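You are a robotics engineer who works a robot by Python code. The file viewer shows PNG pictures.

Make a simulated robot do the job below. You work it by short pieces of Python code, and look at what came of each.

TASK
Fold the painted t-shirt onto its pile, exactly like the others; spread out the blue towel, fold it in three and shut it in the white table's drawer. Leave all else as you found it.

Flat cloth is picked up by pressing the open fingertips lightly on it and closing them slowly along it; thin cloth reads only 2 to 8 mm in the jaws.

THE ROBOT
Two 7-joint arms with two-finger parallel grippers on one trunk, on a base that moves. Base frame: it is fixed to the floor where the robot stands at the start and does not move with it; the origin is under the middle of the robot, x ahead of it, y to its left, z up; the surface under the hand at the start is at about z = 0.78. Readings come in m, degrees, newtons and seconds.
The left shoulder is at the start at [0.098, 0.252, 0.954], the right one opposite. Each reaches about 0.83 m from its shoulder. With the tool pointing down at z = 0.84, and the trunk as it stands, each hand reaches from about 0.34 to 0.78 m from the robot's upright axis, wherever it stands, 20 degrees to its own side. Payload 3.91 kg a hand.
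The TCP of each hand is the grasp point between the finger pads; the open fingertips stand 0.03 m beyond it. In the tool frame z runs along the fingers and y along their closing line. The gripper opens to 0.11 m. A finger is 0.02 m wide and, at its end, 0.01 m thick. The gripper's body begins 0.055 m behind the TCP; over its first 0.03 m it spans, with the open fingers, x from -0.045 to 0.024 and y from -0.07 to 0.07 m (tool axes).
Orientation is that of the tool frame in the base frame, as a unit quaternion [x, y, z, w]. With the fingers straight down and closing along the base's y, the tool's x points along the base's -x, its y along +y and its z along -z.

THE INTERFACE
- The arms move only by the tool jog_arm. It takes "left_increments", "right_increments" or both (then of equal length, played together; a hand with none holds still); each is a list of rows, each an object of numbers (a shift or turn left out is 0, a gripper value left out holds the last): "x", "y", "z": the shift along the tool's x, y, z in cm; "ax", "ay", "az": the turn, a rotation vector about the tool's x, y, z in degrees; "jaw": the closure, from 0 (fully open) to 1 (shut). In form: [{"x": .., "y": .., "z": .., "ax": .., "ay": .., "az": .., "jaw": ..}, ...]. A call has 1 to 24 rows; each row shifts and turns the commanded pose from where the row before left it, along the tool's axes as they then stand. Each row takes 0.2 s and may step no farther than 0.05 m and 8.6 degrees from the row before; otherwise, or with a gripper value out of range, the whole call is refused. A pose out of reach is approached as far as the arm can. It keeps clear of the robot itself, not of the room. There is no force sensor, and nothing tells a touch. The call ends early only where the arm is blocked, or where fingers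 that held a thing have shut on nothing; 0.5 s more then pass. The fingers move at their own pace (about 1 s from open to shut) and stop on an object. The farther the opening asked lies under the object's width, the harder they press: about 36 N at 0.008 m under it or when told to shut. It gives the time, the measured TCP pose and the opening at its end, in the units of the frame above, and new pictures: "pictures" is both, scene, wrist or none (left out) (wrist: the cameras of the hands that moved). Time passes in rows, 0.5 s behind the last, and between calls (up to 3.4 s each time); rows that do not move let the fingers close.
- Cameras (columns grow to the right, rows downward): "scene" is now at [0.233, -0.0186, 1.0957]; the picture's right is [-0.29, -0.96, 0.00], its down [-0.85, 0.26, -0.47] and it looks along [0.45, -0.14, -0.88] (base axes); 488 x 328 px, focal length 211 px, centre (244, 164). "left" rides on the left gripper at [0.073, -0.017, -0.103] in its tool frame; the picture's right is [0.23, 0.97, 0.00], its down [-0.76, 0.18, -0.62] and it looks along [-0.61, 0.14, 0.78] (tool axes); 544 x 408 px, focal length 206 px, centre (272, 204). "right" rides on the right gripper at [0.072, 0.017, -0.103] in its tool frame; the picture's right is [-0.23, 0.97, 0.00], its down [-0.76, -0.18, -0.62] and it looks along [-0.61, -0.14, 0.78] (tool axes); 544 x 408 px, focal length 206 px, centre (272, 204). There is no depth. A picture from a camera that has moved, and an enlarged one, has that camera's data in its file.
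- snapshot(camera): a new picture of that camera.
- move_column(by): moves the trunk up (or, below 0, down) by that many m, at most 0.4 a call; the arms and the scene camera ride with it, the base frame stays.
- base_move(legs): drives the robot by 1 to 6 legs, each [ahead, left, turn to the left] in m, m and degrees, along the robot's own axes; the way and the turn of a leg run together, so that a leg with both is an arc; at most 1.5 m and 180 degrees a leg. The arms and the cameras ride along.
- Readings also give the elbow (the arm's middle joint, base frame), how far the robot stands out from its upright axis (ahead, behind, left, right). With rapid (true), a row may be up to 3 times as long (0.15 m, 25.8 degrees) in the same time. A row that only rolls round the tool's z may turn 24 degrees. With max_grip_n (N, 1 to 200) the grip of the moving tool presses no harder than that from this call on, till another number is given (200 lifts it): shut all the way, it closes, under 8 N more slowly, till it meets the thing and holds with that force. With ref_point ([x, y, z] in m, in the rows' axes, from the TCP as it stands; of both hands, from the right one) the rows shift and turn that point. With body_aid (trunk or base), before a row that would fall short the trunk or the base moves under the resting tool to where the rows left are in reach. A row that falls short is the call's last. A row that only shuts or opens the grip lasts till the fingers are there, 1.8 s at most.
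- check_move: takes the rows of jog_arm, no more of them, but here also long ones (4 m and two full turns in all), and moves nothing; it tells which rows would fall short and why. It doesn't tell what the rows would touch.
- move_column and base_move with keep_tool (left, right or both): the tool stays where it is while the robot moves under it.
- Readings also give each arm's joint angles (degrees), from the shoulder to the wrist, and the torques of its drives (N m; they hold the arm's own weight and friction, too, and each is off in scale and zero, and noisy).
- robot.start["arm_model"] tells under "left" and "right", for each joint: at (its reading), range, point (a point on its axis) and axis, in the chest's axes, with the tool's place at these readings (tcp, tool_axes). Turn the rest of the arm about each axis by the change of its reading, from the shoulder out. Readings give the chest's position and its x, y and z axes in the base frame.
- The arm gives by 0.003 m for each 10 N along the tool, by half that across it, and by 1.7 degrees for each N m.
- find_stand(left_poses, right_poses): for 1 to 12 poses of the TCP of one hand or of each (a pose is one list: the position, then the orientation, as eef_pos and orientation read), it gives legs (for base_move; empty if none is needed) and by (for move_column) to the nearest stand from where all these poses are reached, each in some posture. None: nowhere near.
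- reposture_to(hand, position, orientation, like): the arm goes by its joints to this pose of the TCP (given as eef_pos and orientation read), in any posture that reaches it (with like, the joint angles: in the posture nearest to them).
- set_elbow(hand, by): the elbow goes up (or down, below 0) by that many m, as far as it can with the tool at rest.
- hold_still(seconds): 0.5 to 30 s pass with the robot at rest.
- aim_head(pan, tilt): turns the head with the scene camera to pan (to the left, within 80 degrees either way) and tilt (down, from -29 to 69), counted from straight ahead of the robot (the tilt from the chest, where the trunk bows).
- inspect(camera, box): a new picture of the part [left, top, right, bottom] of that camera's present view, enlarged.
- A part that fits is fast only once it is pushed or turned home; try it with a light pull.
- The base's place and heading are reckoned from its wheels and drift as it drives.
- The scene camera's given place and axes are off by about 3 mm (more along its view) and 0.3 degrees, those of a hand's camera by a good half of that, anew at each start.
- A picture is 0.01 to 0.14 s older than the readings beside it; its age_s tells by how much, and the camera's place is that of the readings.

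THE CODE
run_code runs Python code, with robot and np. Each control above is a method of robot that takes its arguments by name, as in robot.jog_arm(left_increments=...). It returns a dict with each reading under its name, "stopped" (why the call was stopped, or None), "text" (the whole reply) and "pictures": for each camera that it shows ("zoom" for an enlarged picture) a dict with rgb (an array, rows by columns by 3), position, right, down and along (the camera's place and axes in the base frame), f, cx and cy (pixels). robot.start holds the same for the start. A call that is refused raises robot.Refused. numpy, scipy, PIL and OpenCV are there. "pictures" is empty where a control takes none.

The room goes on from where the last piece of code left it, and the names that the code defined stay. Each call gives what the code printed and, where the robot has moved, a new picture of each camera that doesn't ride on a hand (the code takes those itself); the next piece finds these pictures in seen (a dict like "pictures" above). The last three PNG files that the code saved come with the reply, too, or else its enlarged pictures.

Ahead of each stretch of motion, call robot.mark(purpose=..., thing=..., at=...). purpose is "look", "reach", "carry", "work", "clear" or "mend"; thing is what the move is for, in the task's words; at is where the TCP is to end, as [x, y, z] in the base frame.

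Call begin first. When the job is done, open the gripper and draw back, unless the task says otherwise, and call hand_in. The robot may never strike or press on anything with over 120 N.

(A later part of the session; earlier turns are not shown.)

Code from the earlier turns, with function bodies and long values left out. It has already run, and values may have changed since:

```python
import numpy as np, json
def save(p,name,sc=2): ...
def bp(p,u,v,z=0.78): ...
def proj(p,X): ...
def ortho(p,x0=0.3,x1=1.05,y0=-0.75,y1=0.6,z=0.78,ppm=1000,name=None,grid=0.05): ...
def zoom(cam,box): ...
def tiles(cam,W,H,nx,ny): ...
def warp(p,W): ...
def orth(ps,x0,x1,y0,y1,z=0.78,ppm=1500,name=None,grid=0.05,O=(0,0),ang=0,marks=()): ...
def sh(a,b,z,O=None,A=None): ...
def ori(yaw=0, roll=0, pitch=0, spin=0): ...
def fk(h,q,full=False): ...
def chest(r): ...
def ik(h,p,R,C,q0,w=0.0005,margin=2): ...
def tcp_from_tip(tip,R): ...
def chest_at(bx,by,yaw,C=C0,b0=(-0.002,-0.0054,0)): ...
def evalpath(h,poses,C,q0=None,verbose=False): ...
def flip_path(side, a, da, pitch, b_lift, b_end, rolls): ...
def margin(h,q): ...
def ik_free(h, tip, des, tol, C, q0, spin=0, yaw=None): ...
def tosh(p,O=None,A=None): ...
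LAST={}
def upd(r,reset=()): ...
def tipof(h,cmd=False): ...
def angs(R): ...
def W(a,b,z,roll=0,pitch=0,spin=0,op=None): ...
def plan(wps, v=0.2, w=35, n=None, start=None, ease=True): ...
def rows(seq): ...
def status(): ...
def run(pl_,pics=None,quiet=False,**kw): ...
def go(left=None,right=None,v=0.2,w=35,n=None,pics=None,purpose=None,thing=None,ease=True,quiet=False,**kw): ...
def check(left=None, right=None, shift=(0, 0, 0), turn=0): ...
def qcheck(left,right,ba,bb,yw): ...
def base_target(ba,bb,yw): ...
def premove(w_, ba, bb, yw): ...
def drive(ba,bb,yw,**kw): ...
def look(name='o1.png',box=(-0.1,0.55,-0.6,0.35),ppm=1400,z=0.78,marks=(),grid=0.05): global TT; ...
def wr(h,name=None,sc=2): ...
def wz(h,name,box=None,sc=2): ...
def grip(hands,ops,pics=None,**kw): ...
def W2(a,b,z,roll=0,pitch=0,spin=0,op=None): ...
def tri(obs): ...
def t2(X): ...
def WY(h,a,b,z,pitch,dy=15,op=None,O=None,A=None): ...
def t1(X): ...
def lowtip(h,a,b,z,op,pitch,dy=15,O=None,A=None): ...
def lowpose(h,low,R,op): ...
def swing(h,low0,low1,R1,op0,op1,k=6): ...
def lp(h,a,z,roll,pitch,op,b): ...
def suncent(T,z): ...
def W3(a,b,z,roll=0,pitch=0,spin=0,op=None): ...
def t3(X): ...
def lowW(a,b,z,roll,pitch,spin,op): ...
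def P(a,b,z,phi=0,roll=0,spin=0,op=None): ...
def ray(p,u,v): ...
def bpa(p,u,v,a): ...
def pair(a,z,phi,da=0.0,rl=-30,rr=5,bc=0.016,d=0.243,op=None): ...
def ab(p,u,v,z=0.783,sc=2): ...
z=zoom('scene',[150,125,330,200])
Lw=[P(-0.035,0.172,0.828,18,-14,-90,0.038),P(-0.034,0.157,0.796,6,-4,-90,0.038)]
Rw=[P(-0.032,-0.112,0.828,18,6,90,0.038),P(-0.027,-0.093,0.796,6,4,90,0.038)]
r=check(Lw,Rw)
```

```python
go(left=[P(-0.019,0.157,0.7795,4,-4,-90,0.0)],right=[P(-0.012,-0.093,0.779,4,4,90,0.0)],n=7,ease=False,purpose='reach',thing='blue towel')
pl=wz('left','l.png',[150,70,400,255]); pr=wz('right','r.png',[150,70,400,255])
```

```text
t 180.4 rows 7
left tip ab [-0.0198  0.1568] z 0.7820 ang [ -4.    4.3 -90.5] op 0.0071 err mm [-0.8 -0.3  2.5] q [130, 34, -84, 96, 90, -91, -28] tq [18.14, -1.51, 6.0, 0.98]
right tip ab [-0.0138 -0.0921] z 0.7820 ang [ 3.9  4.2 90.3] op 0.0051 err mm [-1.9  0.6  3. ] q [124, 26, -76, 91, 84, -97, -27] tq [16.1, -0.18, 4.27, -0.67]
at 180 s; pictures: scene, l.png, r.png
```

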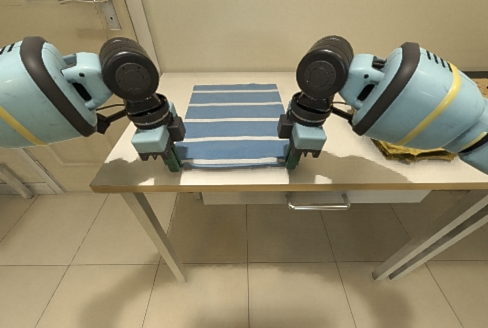

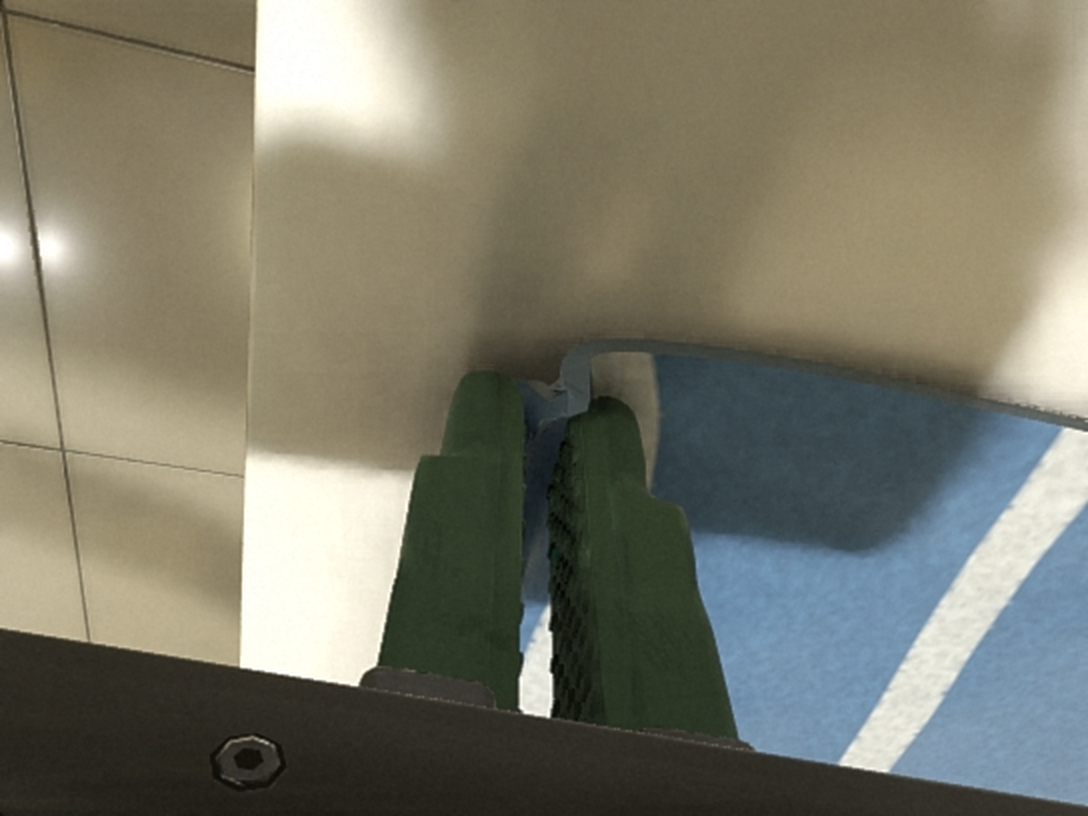

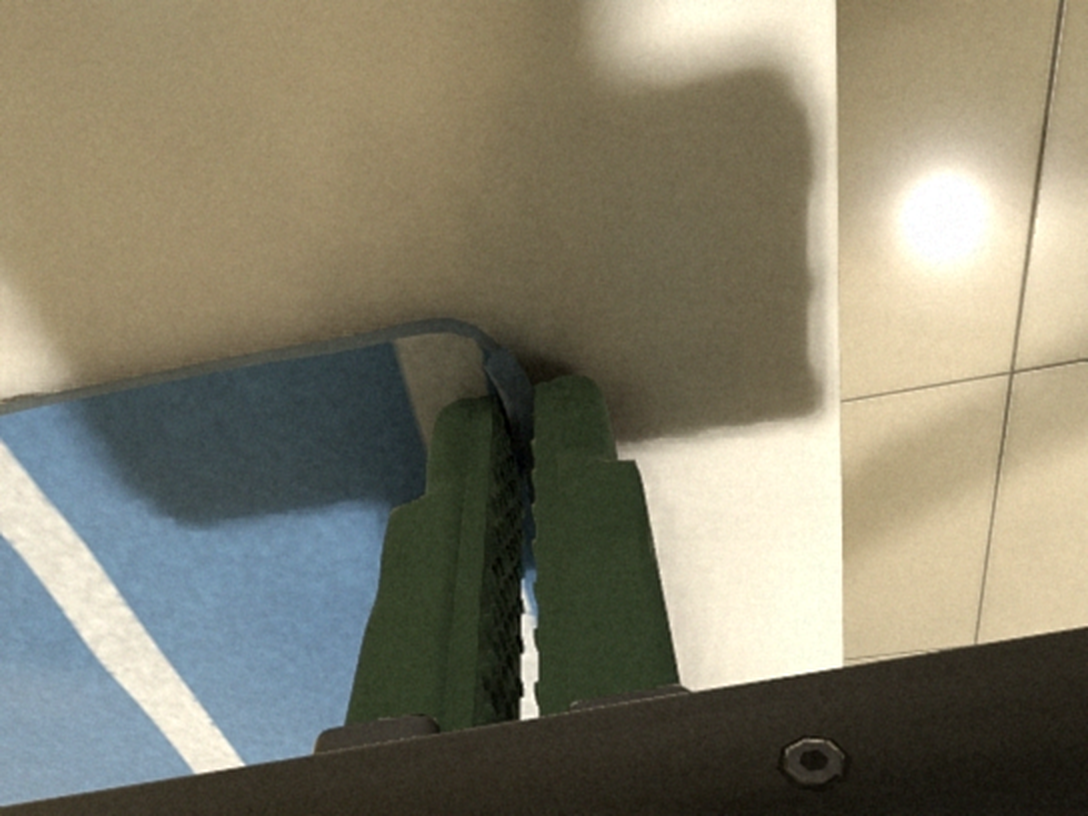

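```python
Lw=[P(-0.024,0.157,0.82,4,-5,-90),P(-0.038,0.157,0.875,0,-8,-90)]
Rw=[P(-0.021,-0.093,0.82,4,5,90),P(-0.038,-0.093,0.875,0,8,90)]
r=check(Lw,Rw)
if 'every row' in r['text']:
    go(left=Lw,right=Rw,v=0.1,w=36,purpose='work',thing='blue towel')
o=look('o1.png',box=(-0.12,0.52,-0.3,0.35),ppm=1500,z=0.783)
pl=wr('left','l.png'); pr=wr('right','r.png')
```

```text
every row is in reach
t 182.1 rows 6
left tip ab [-0.038   0.1574] z 0.8750 ang [ -8.2  -0.  -90. ] op 0.006 err mm [-0.   0.4  0. ] q [137, 34, -78, 92, 102, -99, -29] tq [20.34, -1.38, 6.96, 1.42]
right tip ab [-0.0385 -0.0926] z 0.8750 ang [ 8.2 -0.1 90. ] op 0.0032 err mm [-0.5  0.4  0. ] q [133, 27, -72, 89, 98, -103, -26] tq [17.57, 0.3, 5.35, -0.66]
at 182 s; pictures: scene, o1.png, l.png, r.png
```

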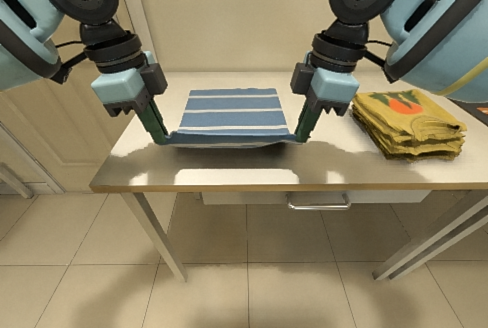

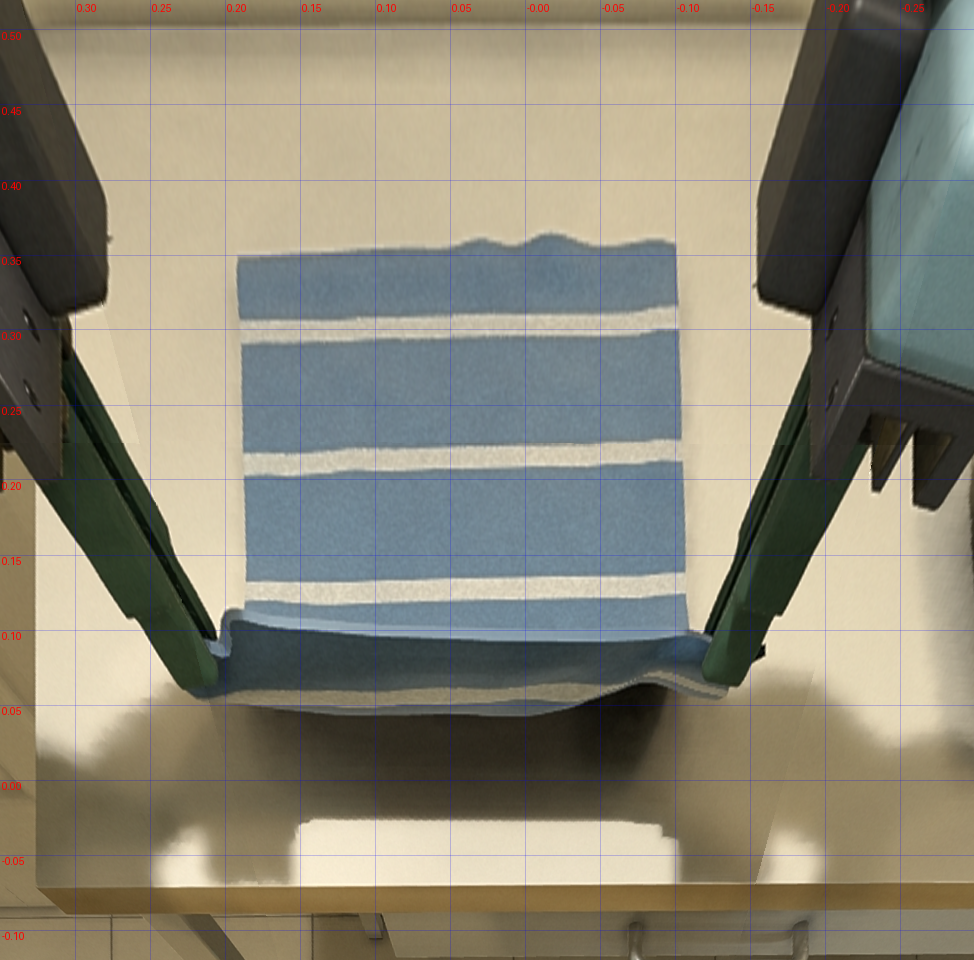

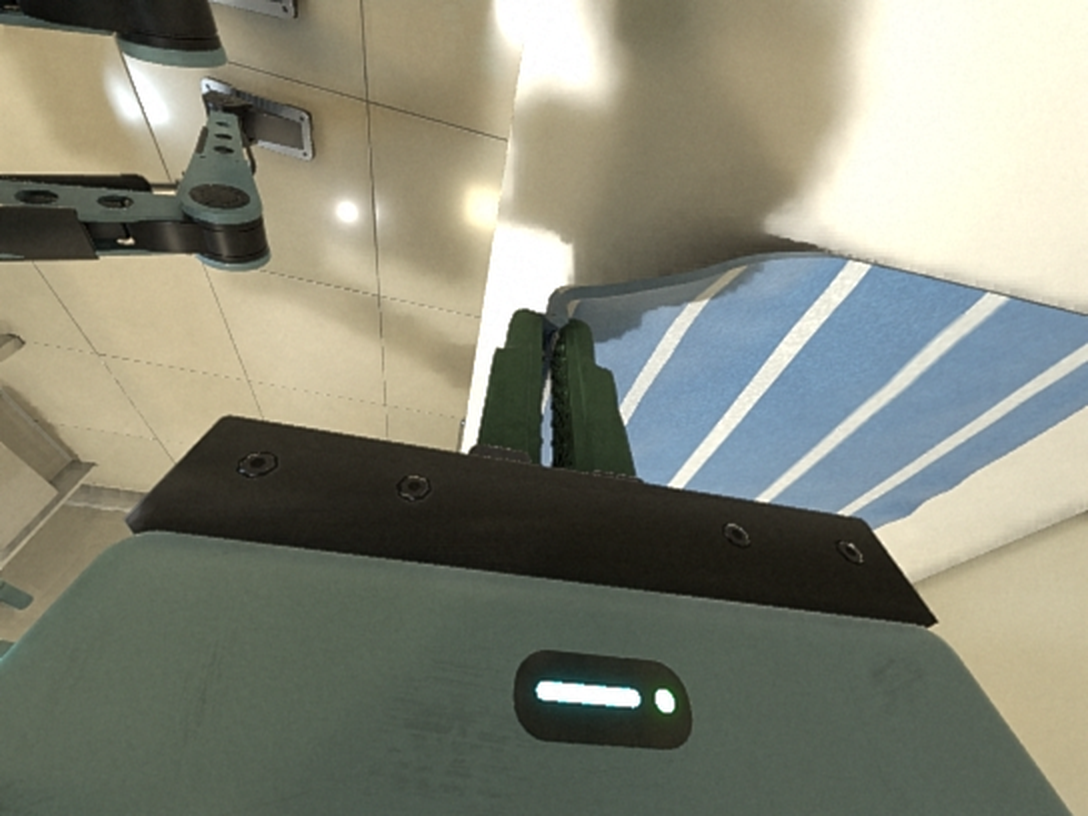

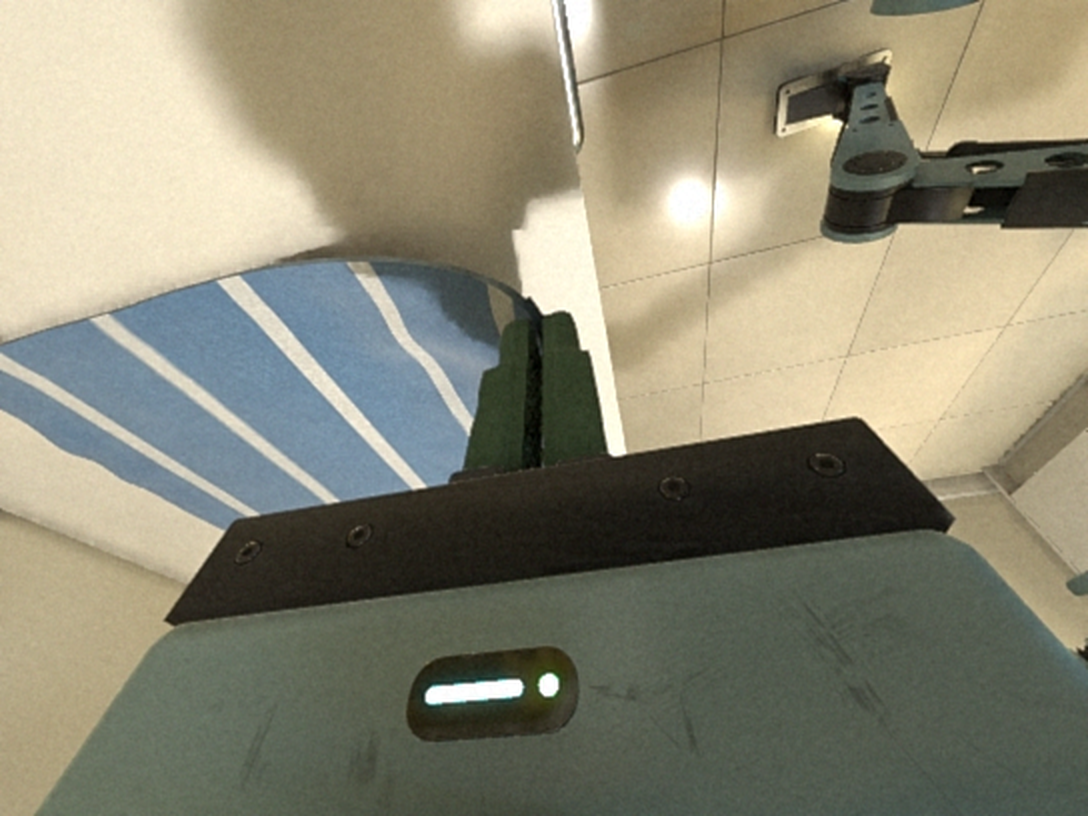

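```python
robot.mark(purpose='work',thing='blue towel',at=[round(float(x),3) for x in sh(0.097,0.165,0.905)])
r=drive(-0.467,0.019,-0.47)
Lw=[P(0.130,0.166,0.842,-12,-13,-90),P(0.156,0.167,0.80,-22,-17,-90)]
Rw=[P(0.135,-0.084,0.842,-12,13,90),P(0.164,-0.083,0.80,-22,20,90)]
C=chest(LAST)
for h,l in(('left',Lw),('right',Rw)):
    o=evalpath(h,[(tcp_from_tip(t,R),R) for t,R,_ in l],C,np.array(LAST[h+'_joint angles']),True)
r=check(Lw,Rw)
o=look('o1.png',box=(-0.12,0.52,-0.3,0.35),ppm=1500,z=0.783)
pl=wr('left','l.png'); pr=wr('right','r.png')
```

```text
leg [0.135 0.008 0.   ] None [0.0022, 0.0231, 7.6] [-0.464  0.021] [0.62, 0.32, 0.49, 0.46]
left tip ab [0.0959 0.1636] z 0.8748 ang [ -8.   -0.  -90.1] op 0.006 err mm [0. 0. 0.] q [137, 34, -78, 92, 102, -99, -29] tq [20.59, -1.15, 7.34, 0.76]
right tip ab [ 0.0955 -0.0863] z 0.8746 ang [ 8.3 -0.1 89.8] op 0.0032 err mm [0. 0. 0.] q [133, 27, -72, 89, 98, -103, -26] tq [17.82, 0.16, 5.42, -0.7]
left [0.575 0.258 0.871] [ 132.   29.  -78.   73.  107. -102.  -40.] 0.0 0.0 [0.35 0.46 0.98]
left [0.605 0.265 0.827] [ 128.   21.  -79.   52.  110. -106.  -50.] 0.0 0.0 [0.37 0.42 0.95]
right [ 0.617 -0.003  0.871] [ 129.   21.  -72.   68.  102. -105.  -38.] 0.0 0.0 [ 0.46 -0.26  0.96]
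right [ 0.651 -0.     0.826] [ 125.   13.  -71.   45.  104. -107.  -50.] 0.0 0.0 [ 0.47 -0.22  0.94]
every row is in reach
at 184 s; pictures: scene, o1.png, l.png, r.png
```

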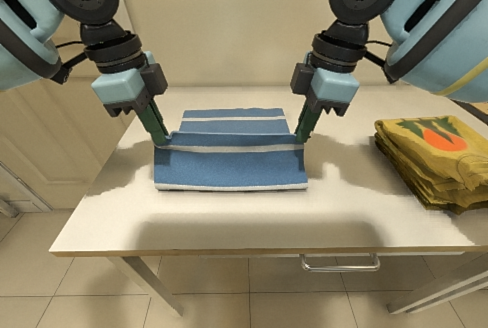

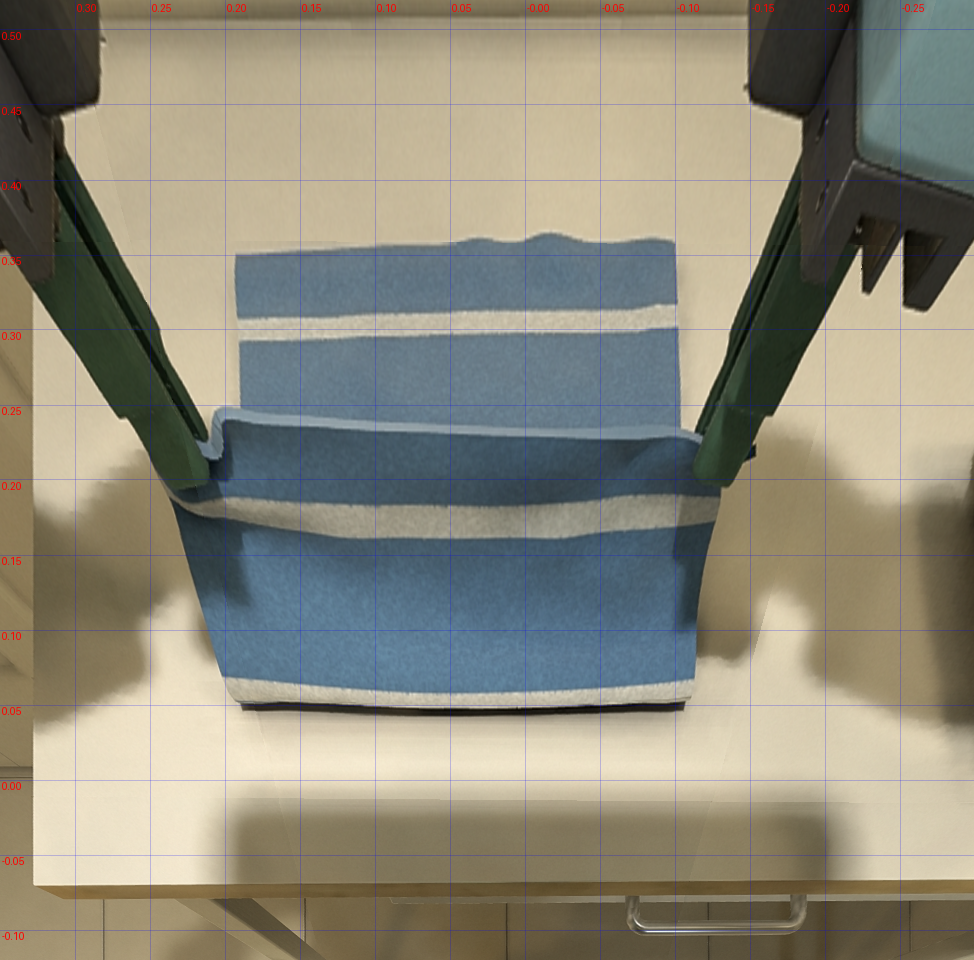

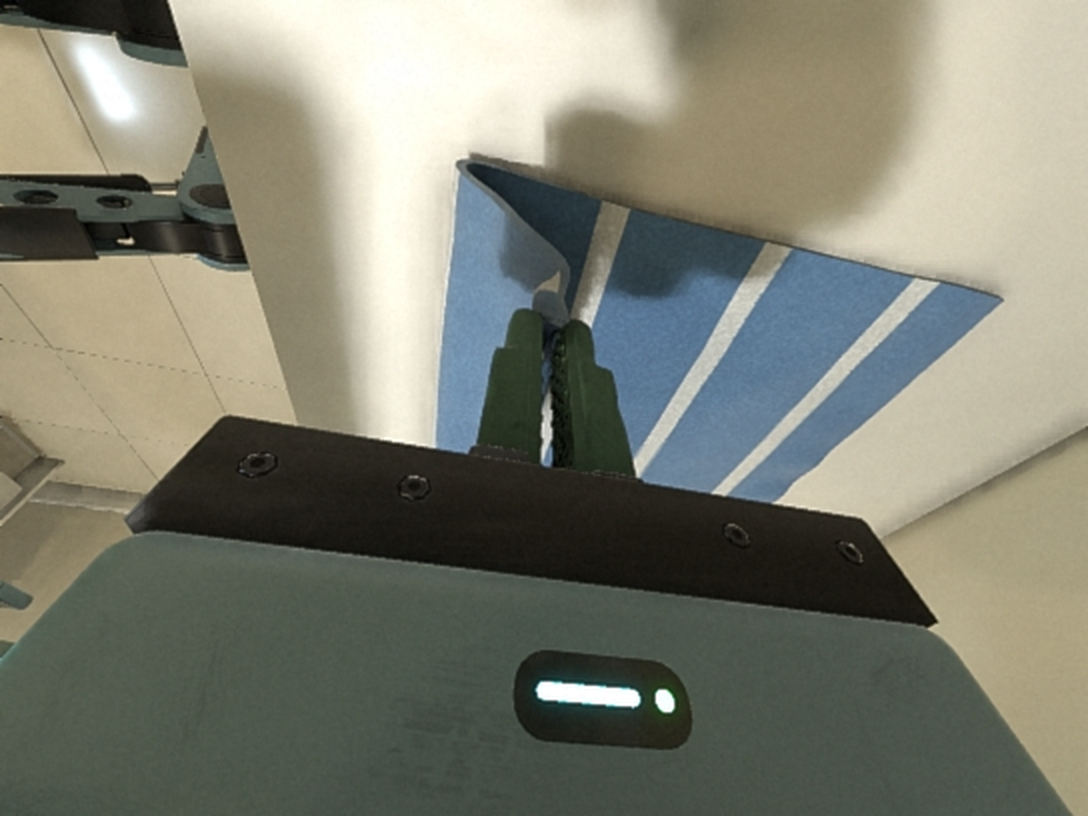

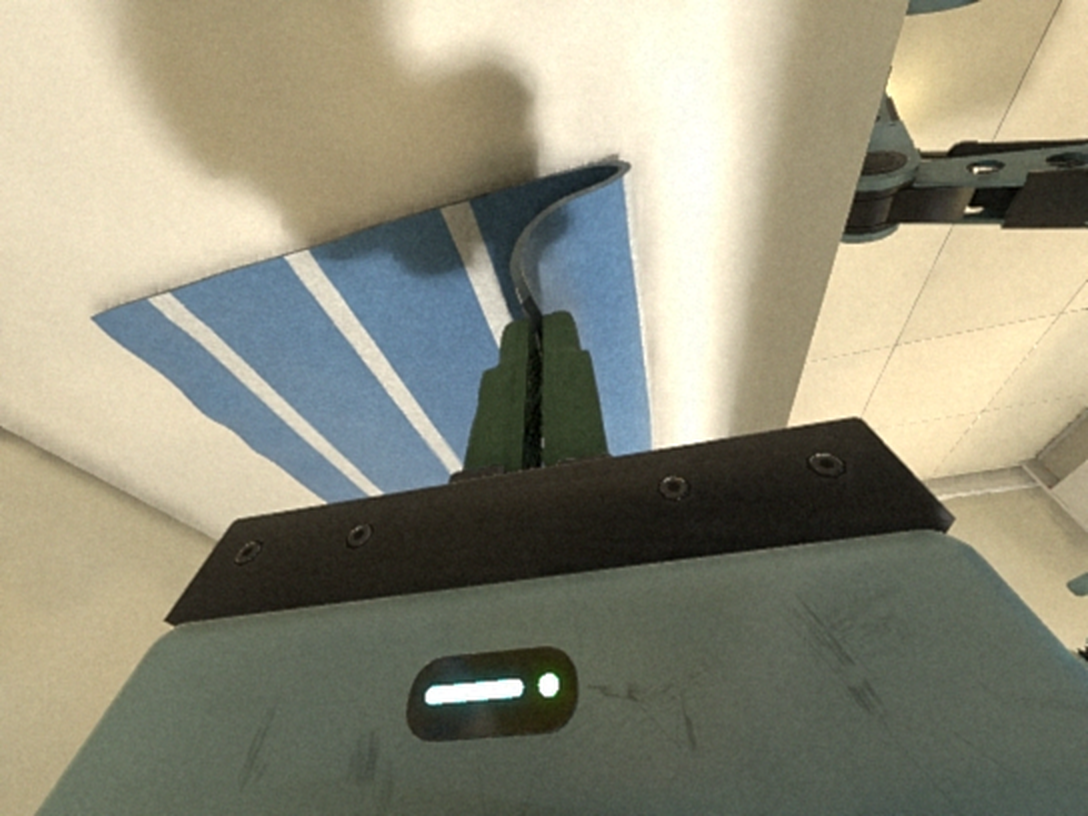

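```python
Lw=[P(0.133,0.167,0.842,-12,-13,-90),P(0.158,0.169,0.80,-22,-17,-90)]
Rw=[P(0.140,-0.083,0.842,-11,13,90),P(0.172,-0.081,0.80,-20,20,90)]
r=check(Lw,Rw)
if 'every row' in r['text']:
    go(left=Lw,right=Rw,v=0.1,w=36,purpose='work',thing='blue towel')
o=look('o1.png',box=(-0.12,0.52,-0.3,0.35),ppm=1500,z=0.788)
pl=wr('left','l.png'); pr=wr('right','r.png')
```

```text
every row is in reach
t 186.0 rows 7
left tip ab [0.1583 0.1688] z 0.8005 ang [-18.3 -20.7 -83.4] op 0.0039 err mm [ 0.3 -0.2  0.5] q [128, 21, -78, 51, 109, -107, -50] tq [23.71, 0.04, 5.07, 2.45]
right tip ab [ 0.1716 -0.0809] z 0.7999 ang [ 21.1 -18.7  83. ] op 0.0027 err mm [-0.5  0.  -0.1] q [125, 12, -71, 44, 103, -106, -51] tq [21.0, 0.37, 3.61, 0.74]
at 186 s; pictures: scene, o1.png, l.png, r.png
```

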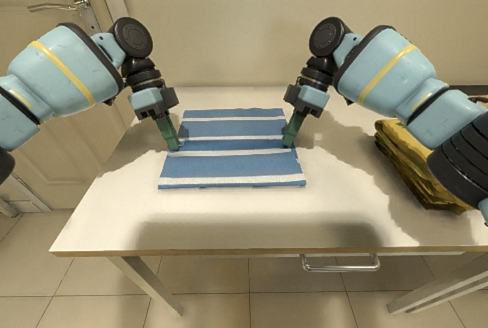

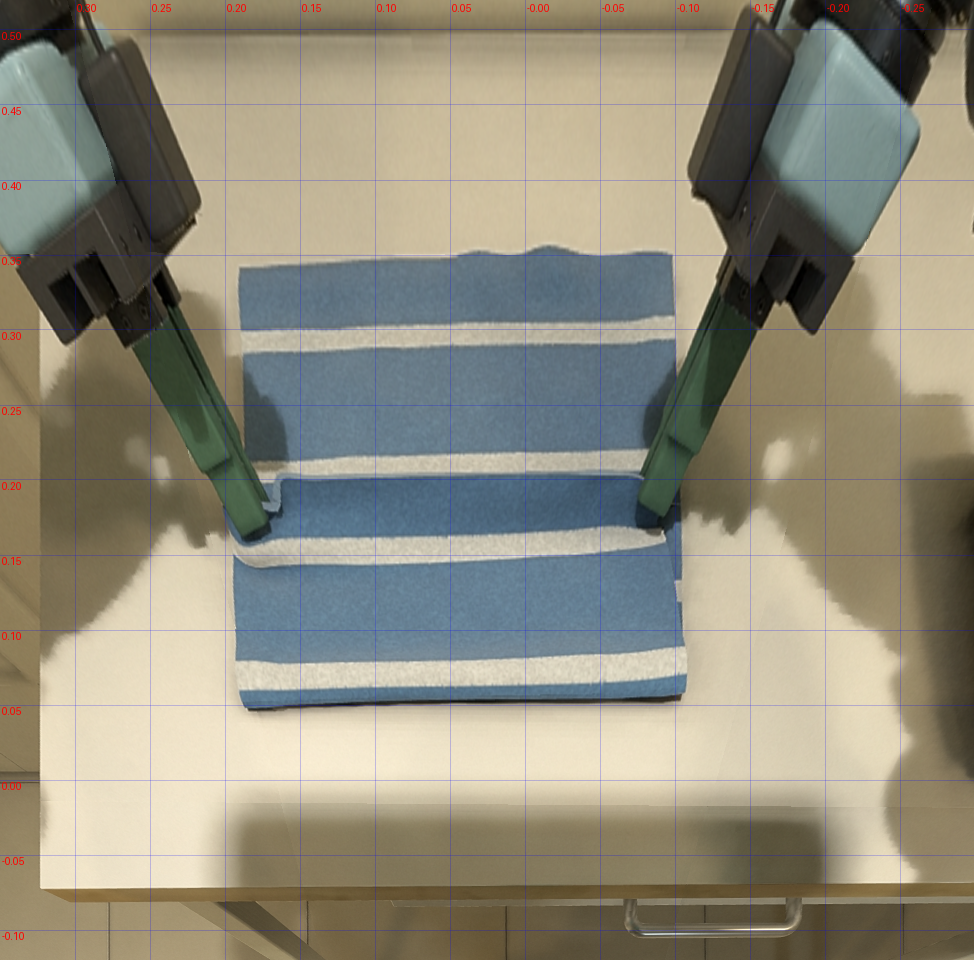

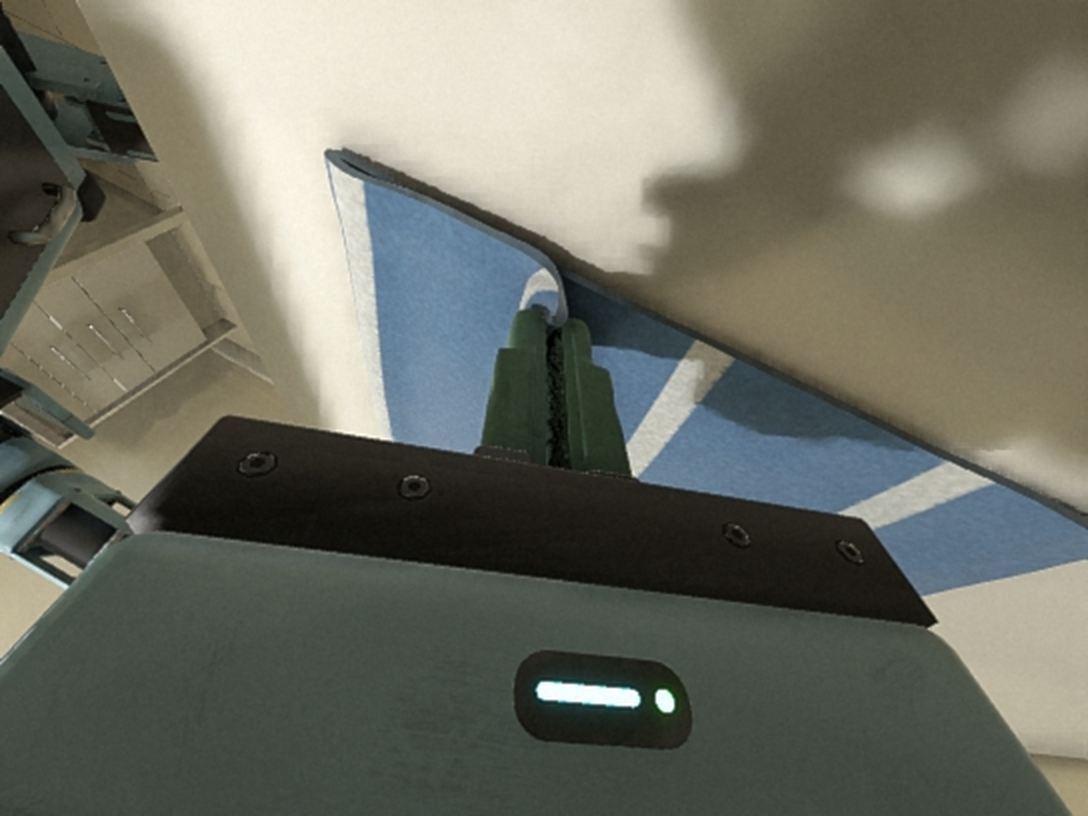

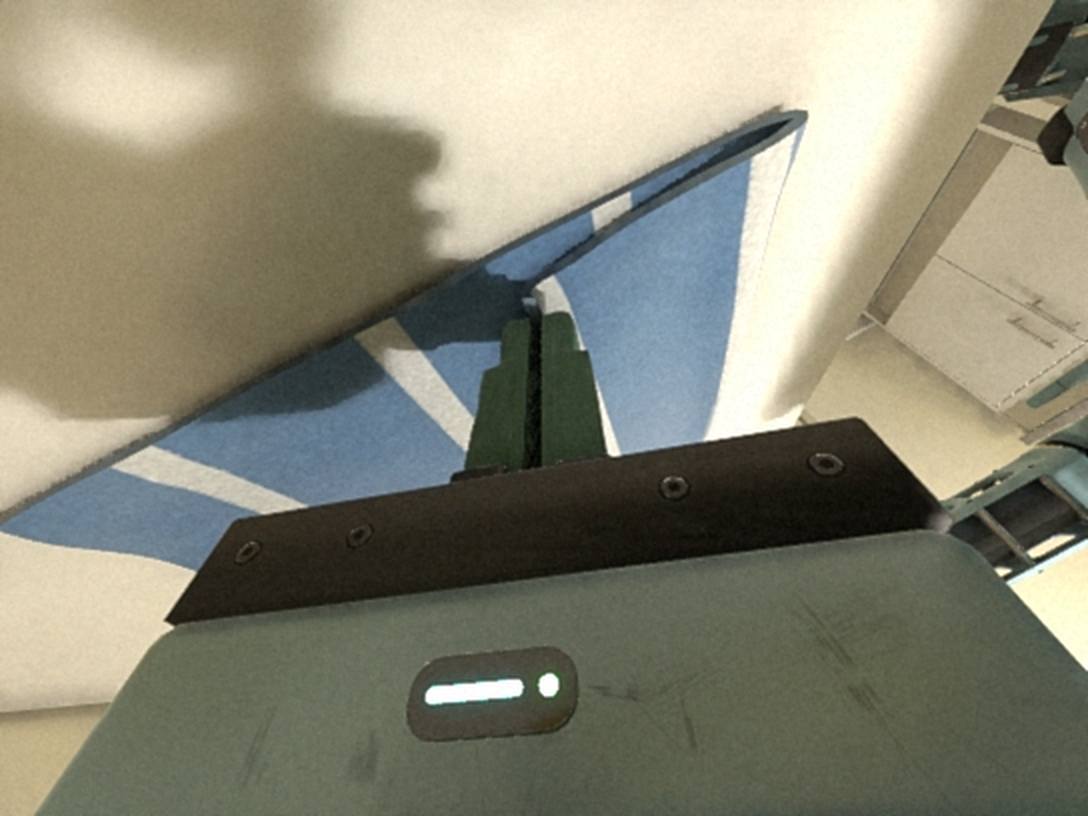

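```python
Lw=[P(0.155,0.168,0.802,-22,-17,-90,0.024),P(0.168,0.176,0.832,-17,-14,-90,0.034),P(0.205,0.174,0.84,-4,-8,-90,0.038)]
Rw=[P(0.167,-0.083,0.802,-20,20,90,0.024),P(0.177,-0.091,0.832,-15,16,90,0.034),P(0.212,-0.083,0.84,-4,8,90,0.038)]
r=check(Lw,Rw)
if 'every row' in r['text']:
    go(left=Lw,right=Rw,v=0.09,w=36,purpose='clear',thing='blue towel')
o=look('o1.png',box=(-0.12,0.52,-0.3,0.35),ppm=1500,z=0.785)
pl=wr('left','l.png'); pr=wr('right','r.png')
# where the robot's own foot and knee were in the earlier picture
def campose(h,w):
    t,R,_=w; tcp=tcp_from_tip(t,R)
    s=-1 if h=='left' else 1
    return dict(position=tcp+R.apply([0.0725,0.017*s,-0.103]),right=R.apply([-0.23*s,0.97,0]),down=R.apply([-0.76,-0.18*s,-0.62]),along=R.apply([-0.61,-0.14*s,0.78]),f=206,cx=272,cy=204)
cr=campose('right',P(-0.038,-0.093,0.875,0,8,90)); cl=campose('left',P(-0.038,0.157,0.875,0,-8,-90))
print('foot r',ab(cr,778,88,0.01),ab(cr,778,138,0.01),ab(cr,890,52,0.01),'foot l',ab(cl,313,110,0.01),ab(cl,313,158,0.01))
for z in(0.3,0.4,0.5): print(z,'knee',ab(cr,825,200,z),ab(cl,268,230,z))
```

```text
every row is in reach
t 188.2 rows 7
left tip ab [0.2049 0.1736] z 0.8404 ang [ -8.3  -4.  -89.5] op 0.0369 err mm [-0.  -0.4  0.4] q [134, 20, -81, 54, 98, -101, -53] tq [23.34, -0.51, 5.13, 2.31]
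right tip ab [ 0.2116 -0.0833] z 0.8406 ang [ 8.  -4.1 89.5] op 0.0376 err mm [-0.4 -0.4  0.6] q [133, 9, -75, 44, 91, -103, -54] tq [20.91, 0.45, 3.58, 0.81]
foot r [-0.497  0.077] [-0.512  0.167] [-0.694  0.069] foot l [-0.498 -0.05 ] [-0.513 -0.142]
0.3 knee [-0.47   0.177] [-0.474 -0.164]
0.4 knee [-0.41   0.125] [-0.414 -0.105]
0.5 knee [-0.351  0.073] [-0.354 -0.046]
at 188 s; pictures: scene, o1.png, l.png, r.png
```

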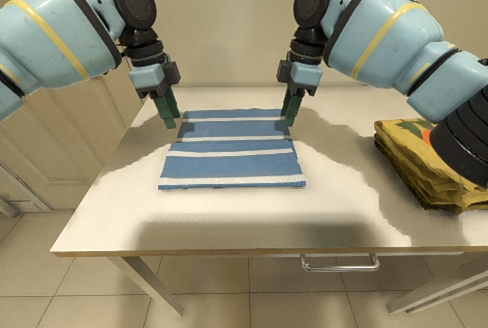

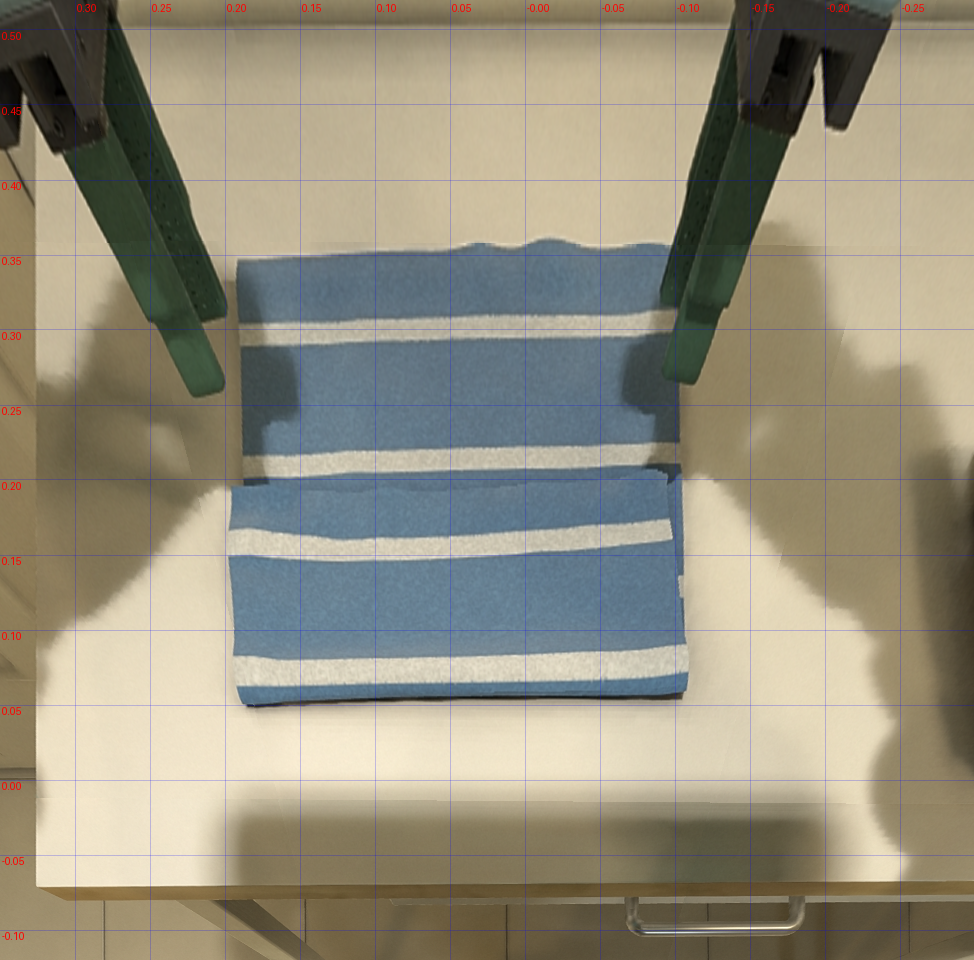

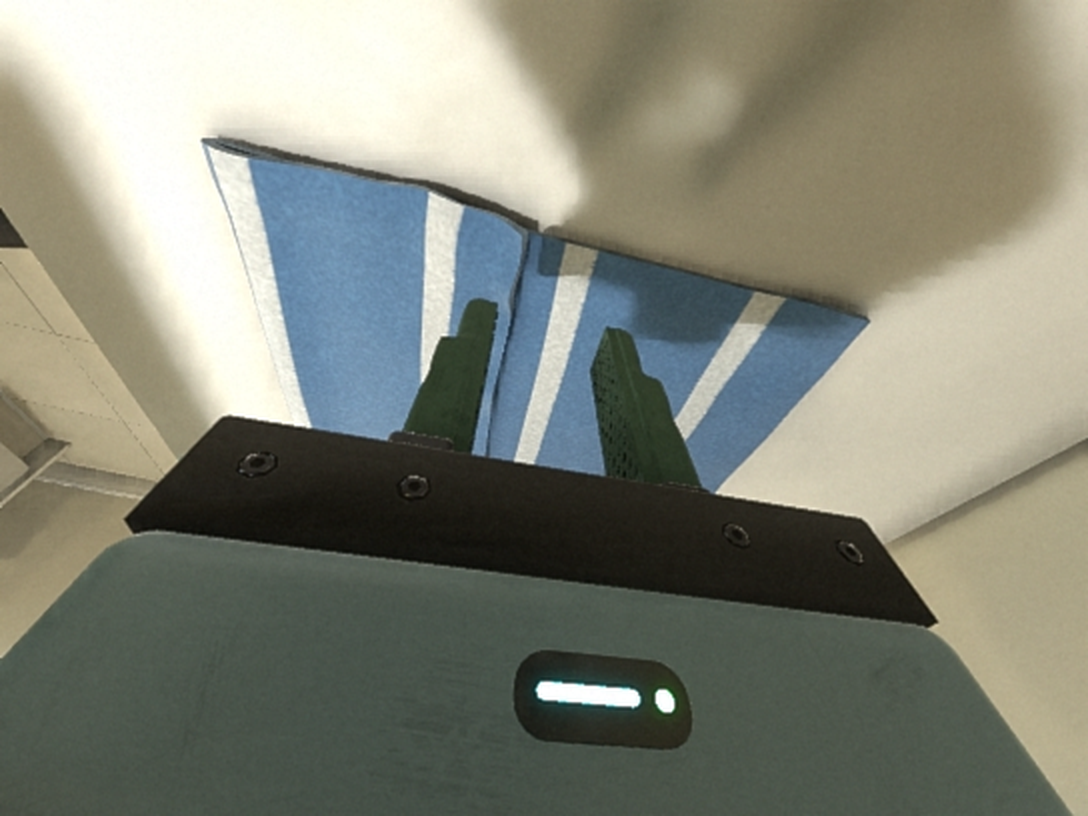

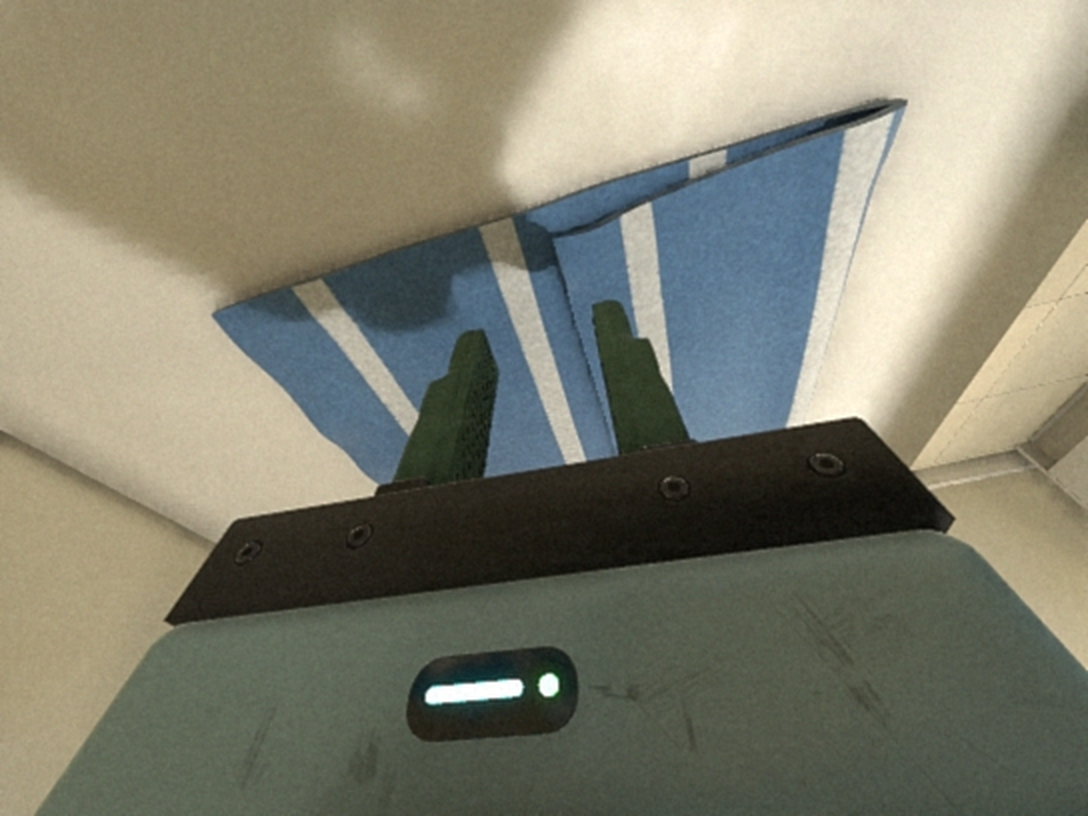

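```python
print('far left',ab(pl,868,320,0.784),'far right',ab(pr,214,315,0.784),'flap end',ab(pl,527,235,0.788),ab(pr,553,238,0.788),'fold',ab(pl,203,142,0.787),ab(pr,907,102,0.787))
robot.mark(purpose='reach',thing='blue towel',at=[round(float(x),3) for x in sh(0.335,0.172,0.87)])
r=drive(-0.340,0.021,-0.47)
Lw=[P(0.337,0.172,0.797,-5,-5,-90,0.038)]
Rw=[P(0.346,-0.080,0.797,-5,5,90,0.038)]
r=check(Lw,Rw)
if 'every row' in r['text']:
    go(left=Lw,right=Rw,v=0.1,w=36,purpose='reach',thing='blue towel')
pl=wz('left','l.png',[150,70,400,255]); pr=wz('right','r.png',[150,70,400,255])
```

```text
far left [0.353 0.187] far right [ 0.359 -0.101] flap end [0.189 0.185] [ 0.199 -0.095] fold [0.055 0.186] [ 0.058 -0.109]
leg [0.123 0.001 0.3  ] None [0.1197, 0.0433, 8.0] [-0.345  0.024] [0.75, 0.32, 0.41, 0.35]
left tip ab [0.3256 0.1803] z 0.8394 ang [ -8.3  -4.  -89. ] op 0.0369 err mm [0. 0. 0.] q [134, 20, -81, 54, 98, -100, -52] tq [24.11, -1.13, 5.79, 1.91]
right tip ab [ 0.3352 -0.0762] z 0.8401 ang [ 7.9 -4.2 89.9] op 0.0376 err mm [0. 0. 0.] q [133, 9, -75, 44, 91, -103, -54] tq [21.21, 0.12, 3.63, 0.48]
every row is in reach
t 191.0 rows 4
left tip ab [0.3368 0.1725] z 0.7971 ang [ -5.   -4.8 -89.7] op 0.0369 err mm [-0.2  0.5  0.1] q [131, 15, -83, 49, 94, -99, -56] tq [24.47, -0.69, 4.93, 2.53]
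right tip ab [ 0.3457 -0.0795] z 0.7969 ang [ 5.  -4.9 89.4] op 0.0376 err mm [-0.4  0.5 -0.1] q [130, 6, -77, 38, 87, -101, -57] tq [21.44, 0.54, 3.06, 0.98]
at 191 s; pictures: scene, l.png, r.png
```

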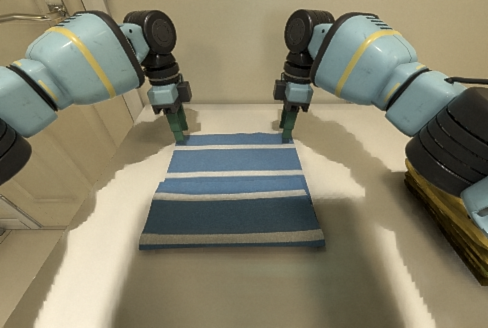

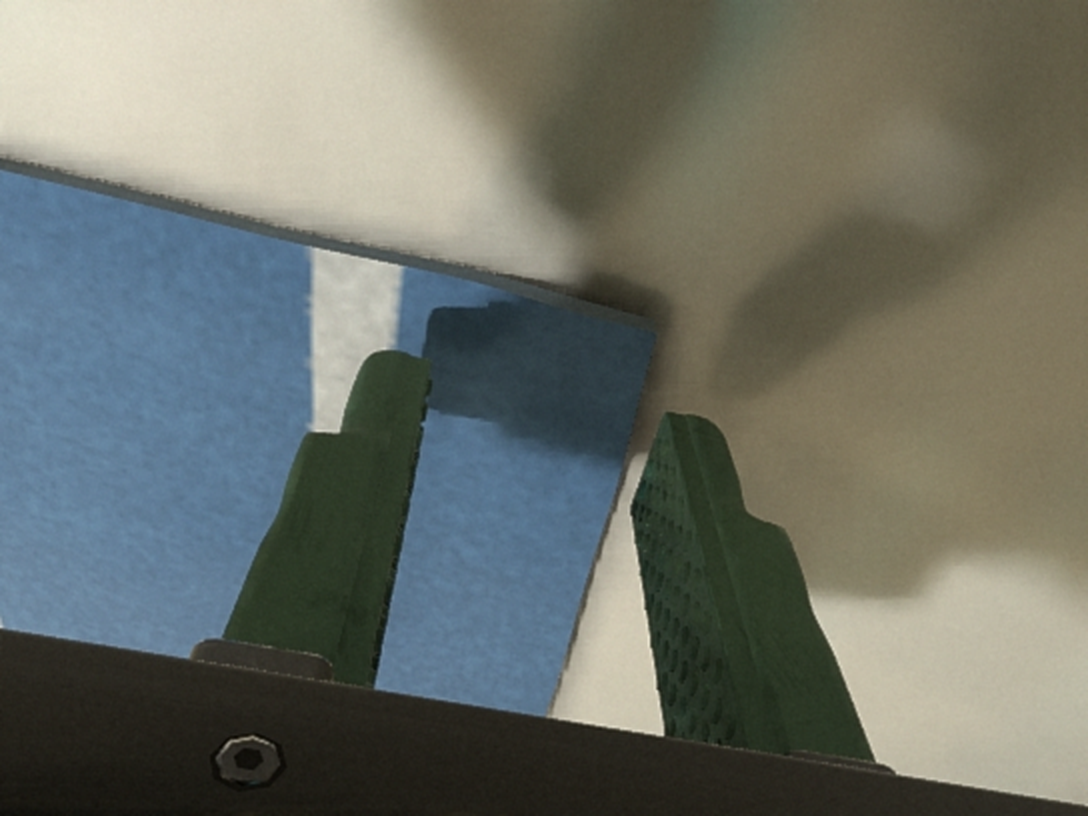

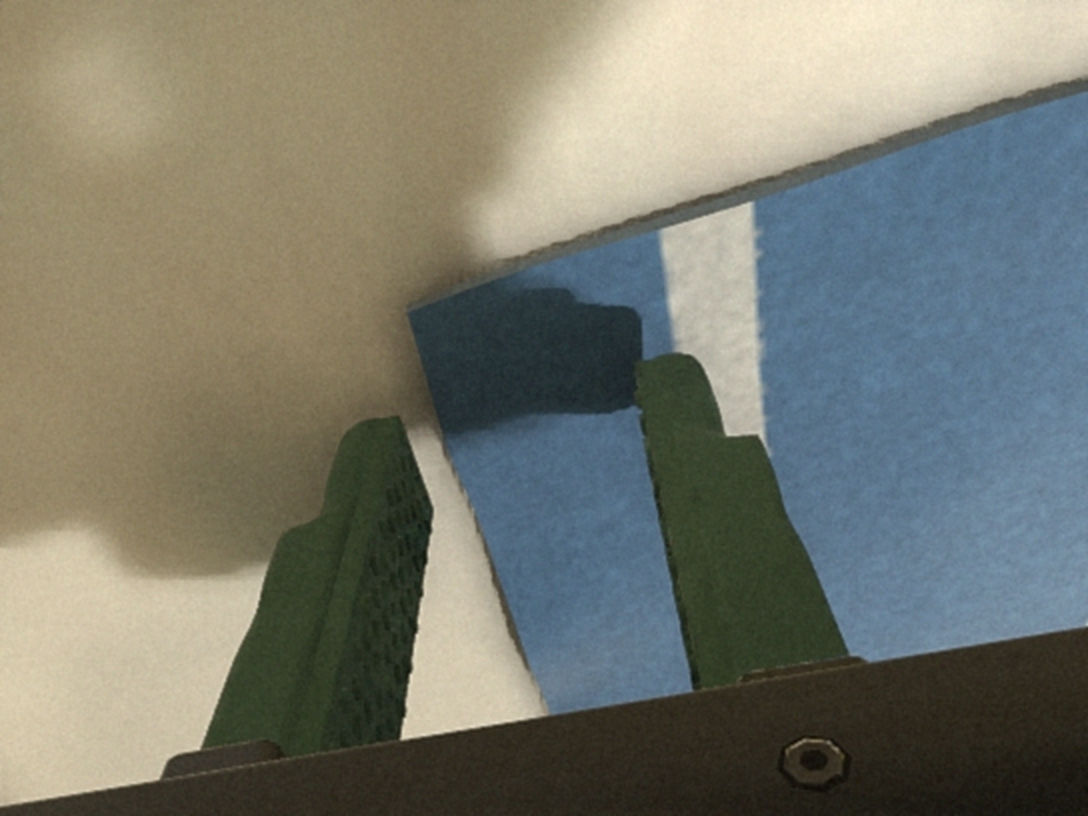

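```python
print(pl['rgb'].shape)
print('left corner',ab(pl,655,332,0.784),ab(pl,610,520,0.784),'right corner',ab(pr,409,313,0.784),ab(pr,470,510,0.784))
```

```text
(408, 544, 3)
left corner [0.353 0.189] [0.357 0.149] right corner [ 0.36  -0.101] [ 0.361 -0.059]
at 191 s; pictures: none, as the robot has not moved
```

```python
go(left=[P(0.342,0.170,0.7803,-5,-4,-90,0.038)],right=[P(0.348,-0.081,0.7797,-5,4,90,0.038)],n=2,ease=False,purpose='reach',thing='blue towel')
dz=[tipof(h)[0][2]-tipof(h,True)[0][2] for h in('left','right')]
if min(dz)>0.0007:
    go(left=[P(0.327,0.170,0.7793,-4,-4,-90,0.0)],right=[P(0.333,-0.081,0.7788,-4,4,90,0.0)],n=7,ease=False,purpose='reach',thing='blue towel')
pl=wz('left','l.png',[150,70,400,255]); pr=wz('right','r.png',[150,70,400,255])
```

```text
t 191.9 rows 2
left tip ab [0.3415 0.1698] z 0.7811 ang [ -4.2  -4.8 -89.8] op 0.0369 err mm [-0.4 -0.3  0.8] q [130, 14, -84, 46, 93, -98, -57] tq [24.08, -1.23, 4.98, 2.37]
right tip ab [ 0.3477 -0.0812] z 0.7814 ang [ 4.2 -5.  89.6] op 0.0376 err mm [-0.3 -0.3  1.7] q [129, 5, -77, 37, 86, -100, -58] tq [20.58, -0.36, 2.55, 0.87]
t 193.7 rows 7
left tip ab [0.3275 0.1695] z 0.7819 ang [ -4.2  -4.3 -89.9] op 0.006 err mm [ 0.6 -0.4  2.6] q [130, 17, -83, 55, 93, -98, -52] tq [22.04, -0.69, 4.59, 1.84]
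right tip ab [ 0.3331 -0.0802] z 0.7818 ang [ 3.9 -3.9 89.8] op 0.0065 err mm [0.  0.8 3. ] q [127, 10, -77, 48, 86, -100, -52] tq [17.38, -0.07, 3.1, 0.93]
at 194 s; pictures: scene, l.png, r.png
```

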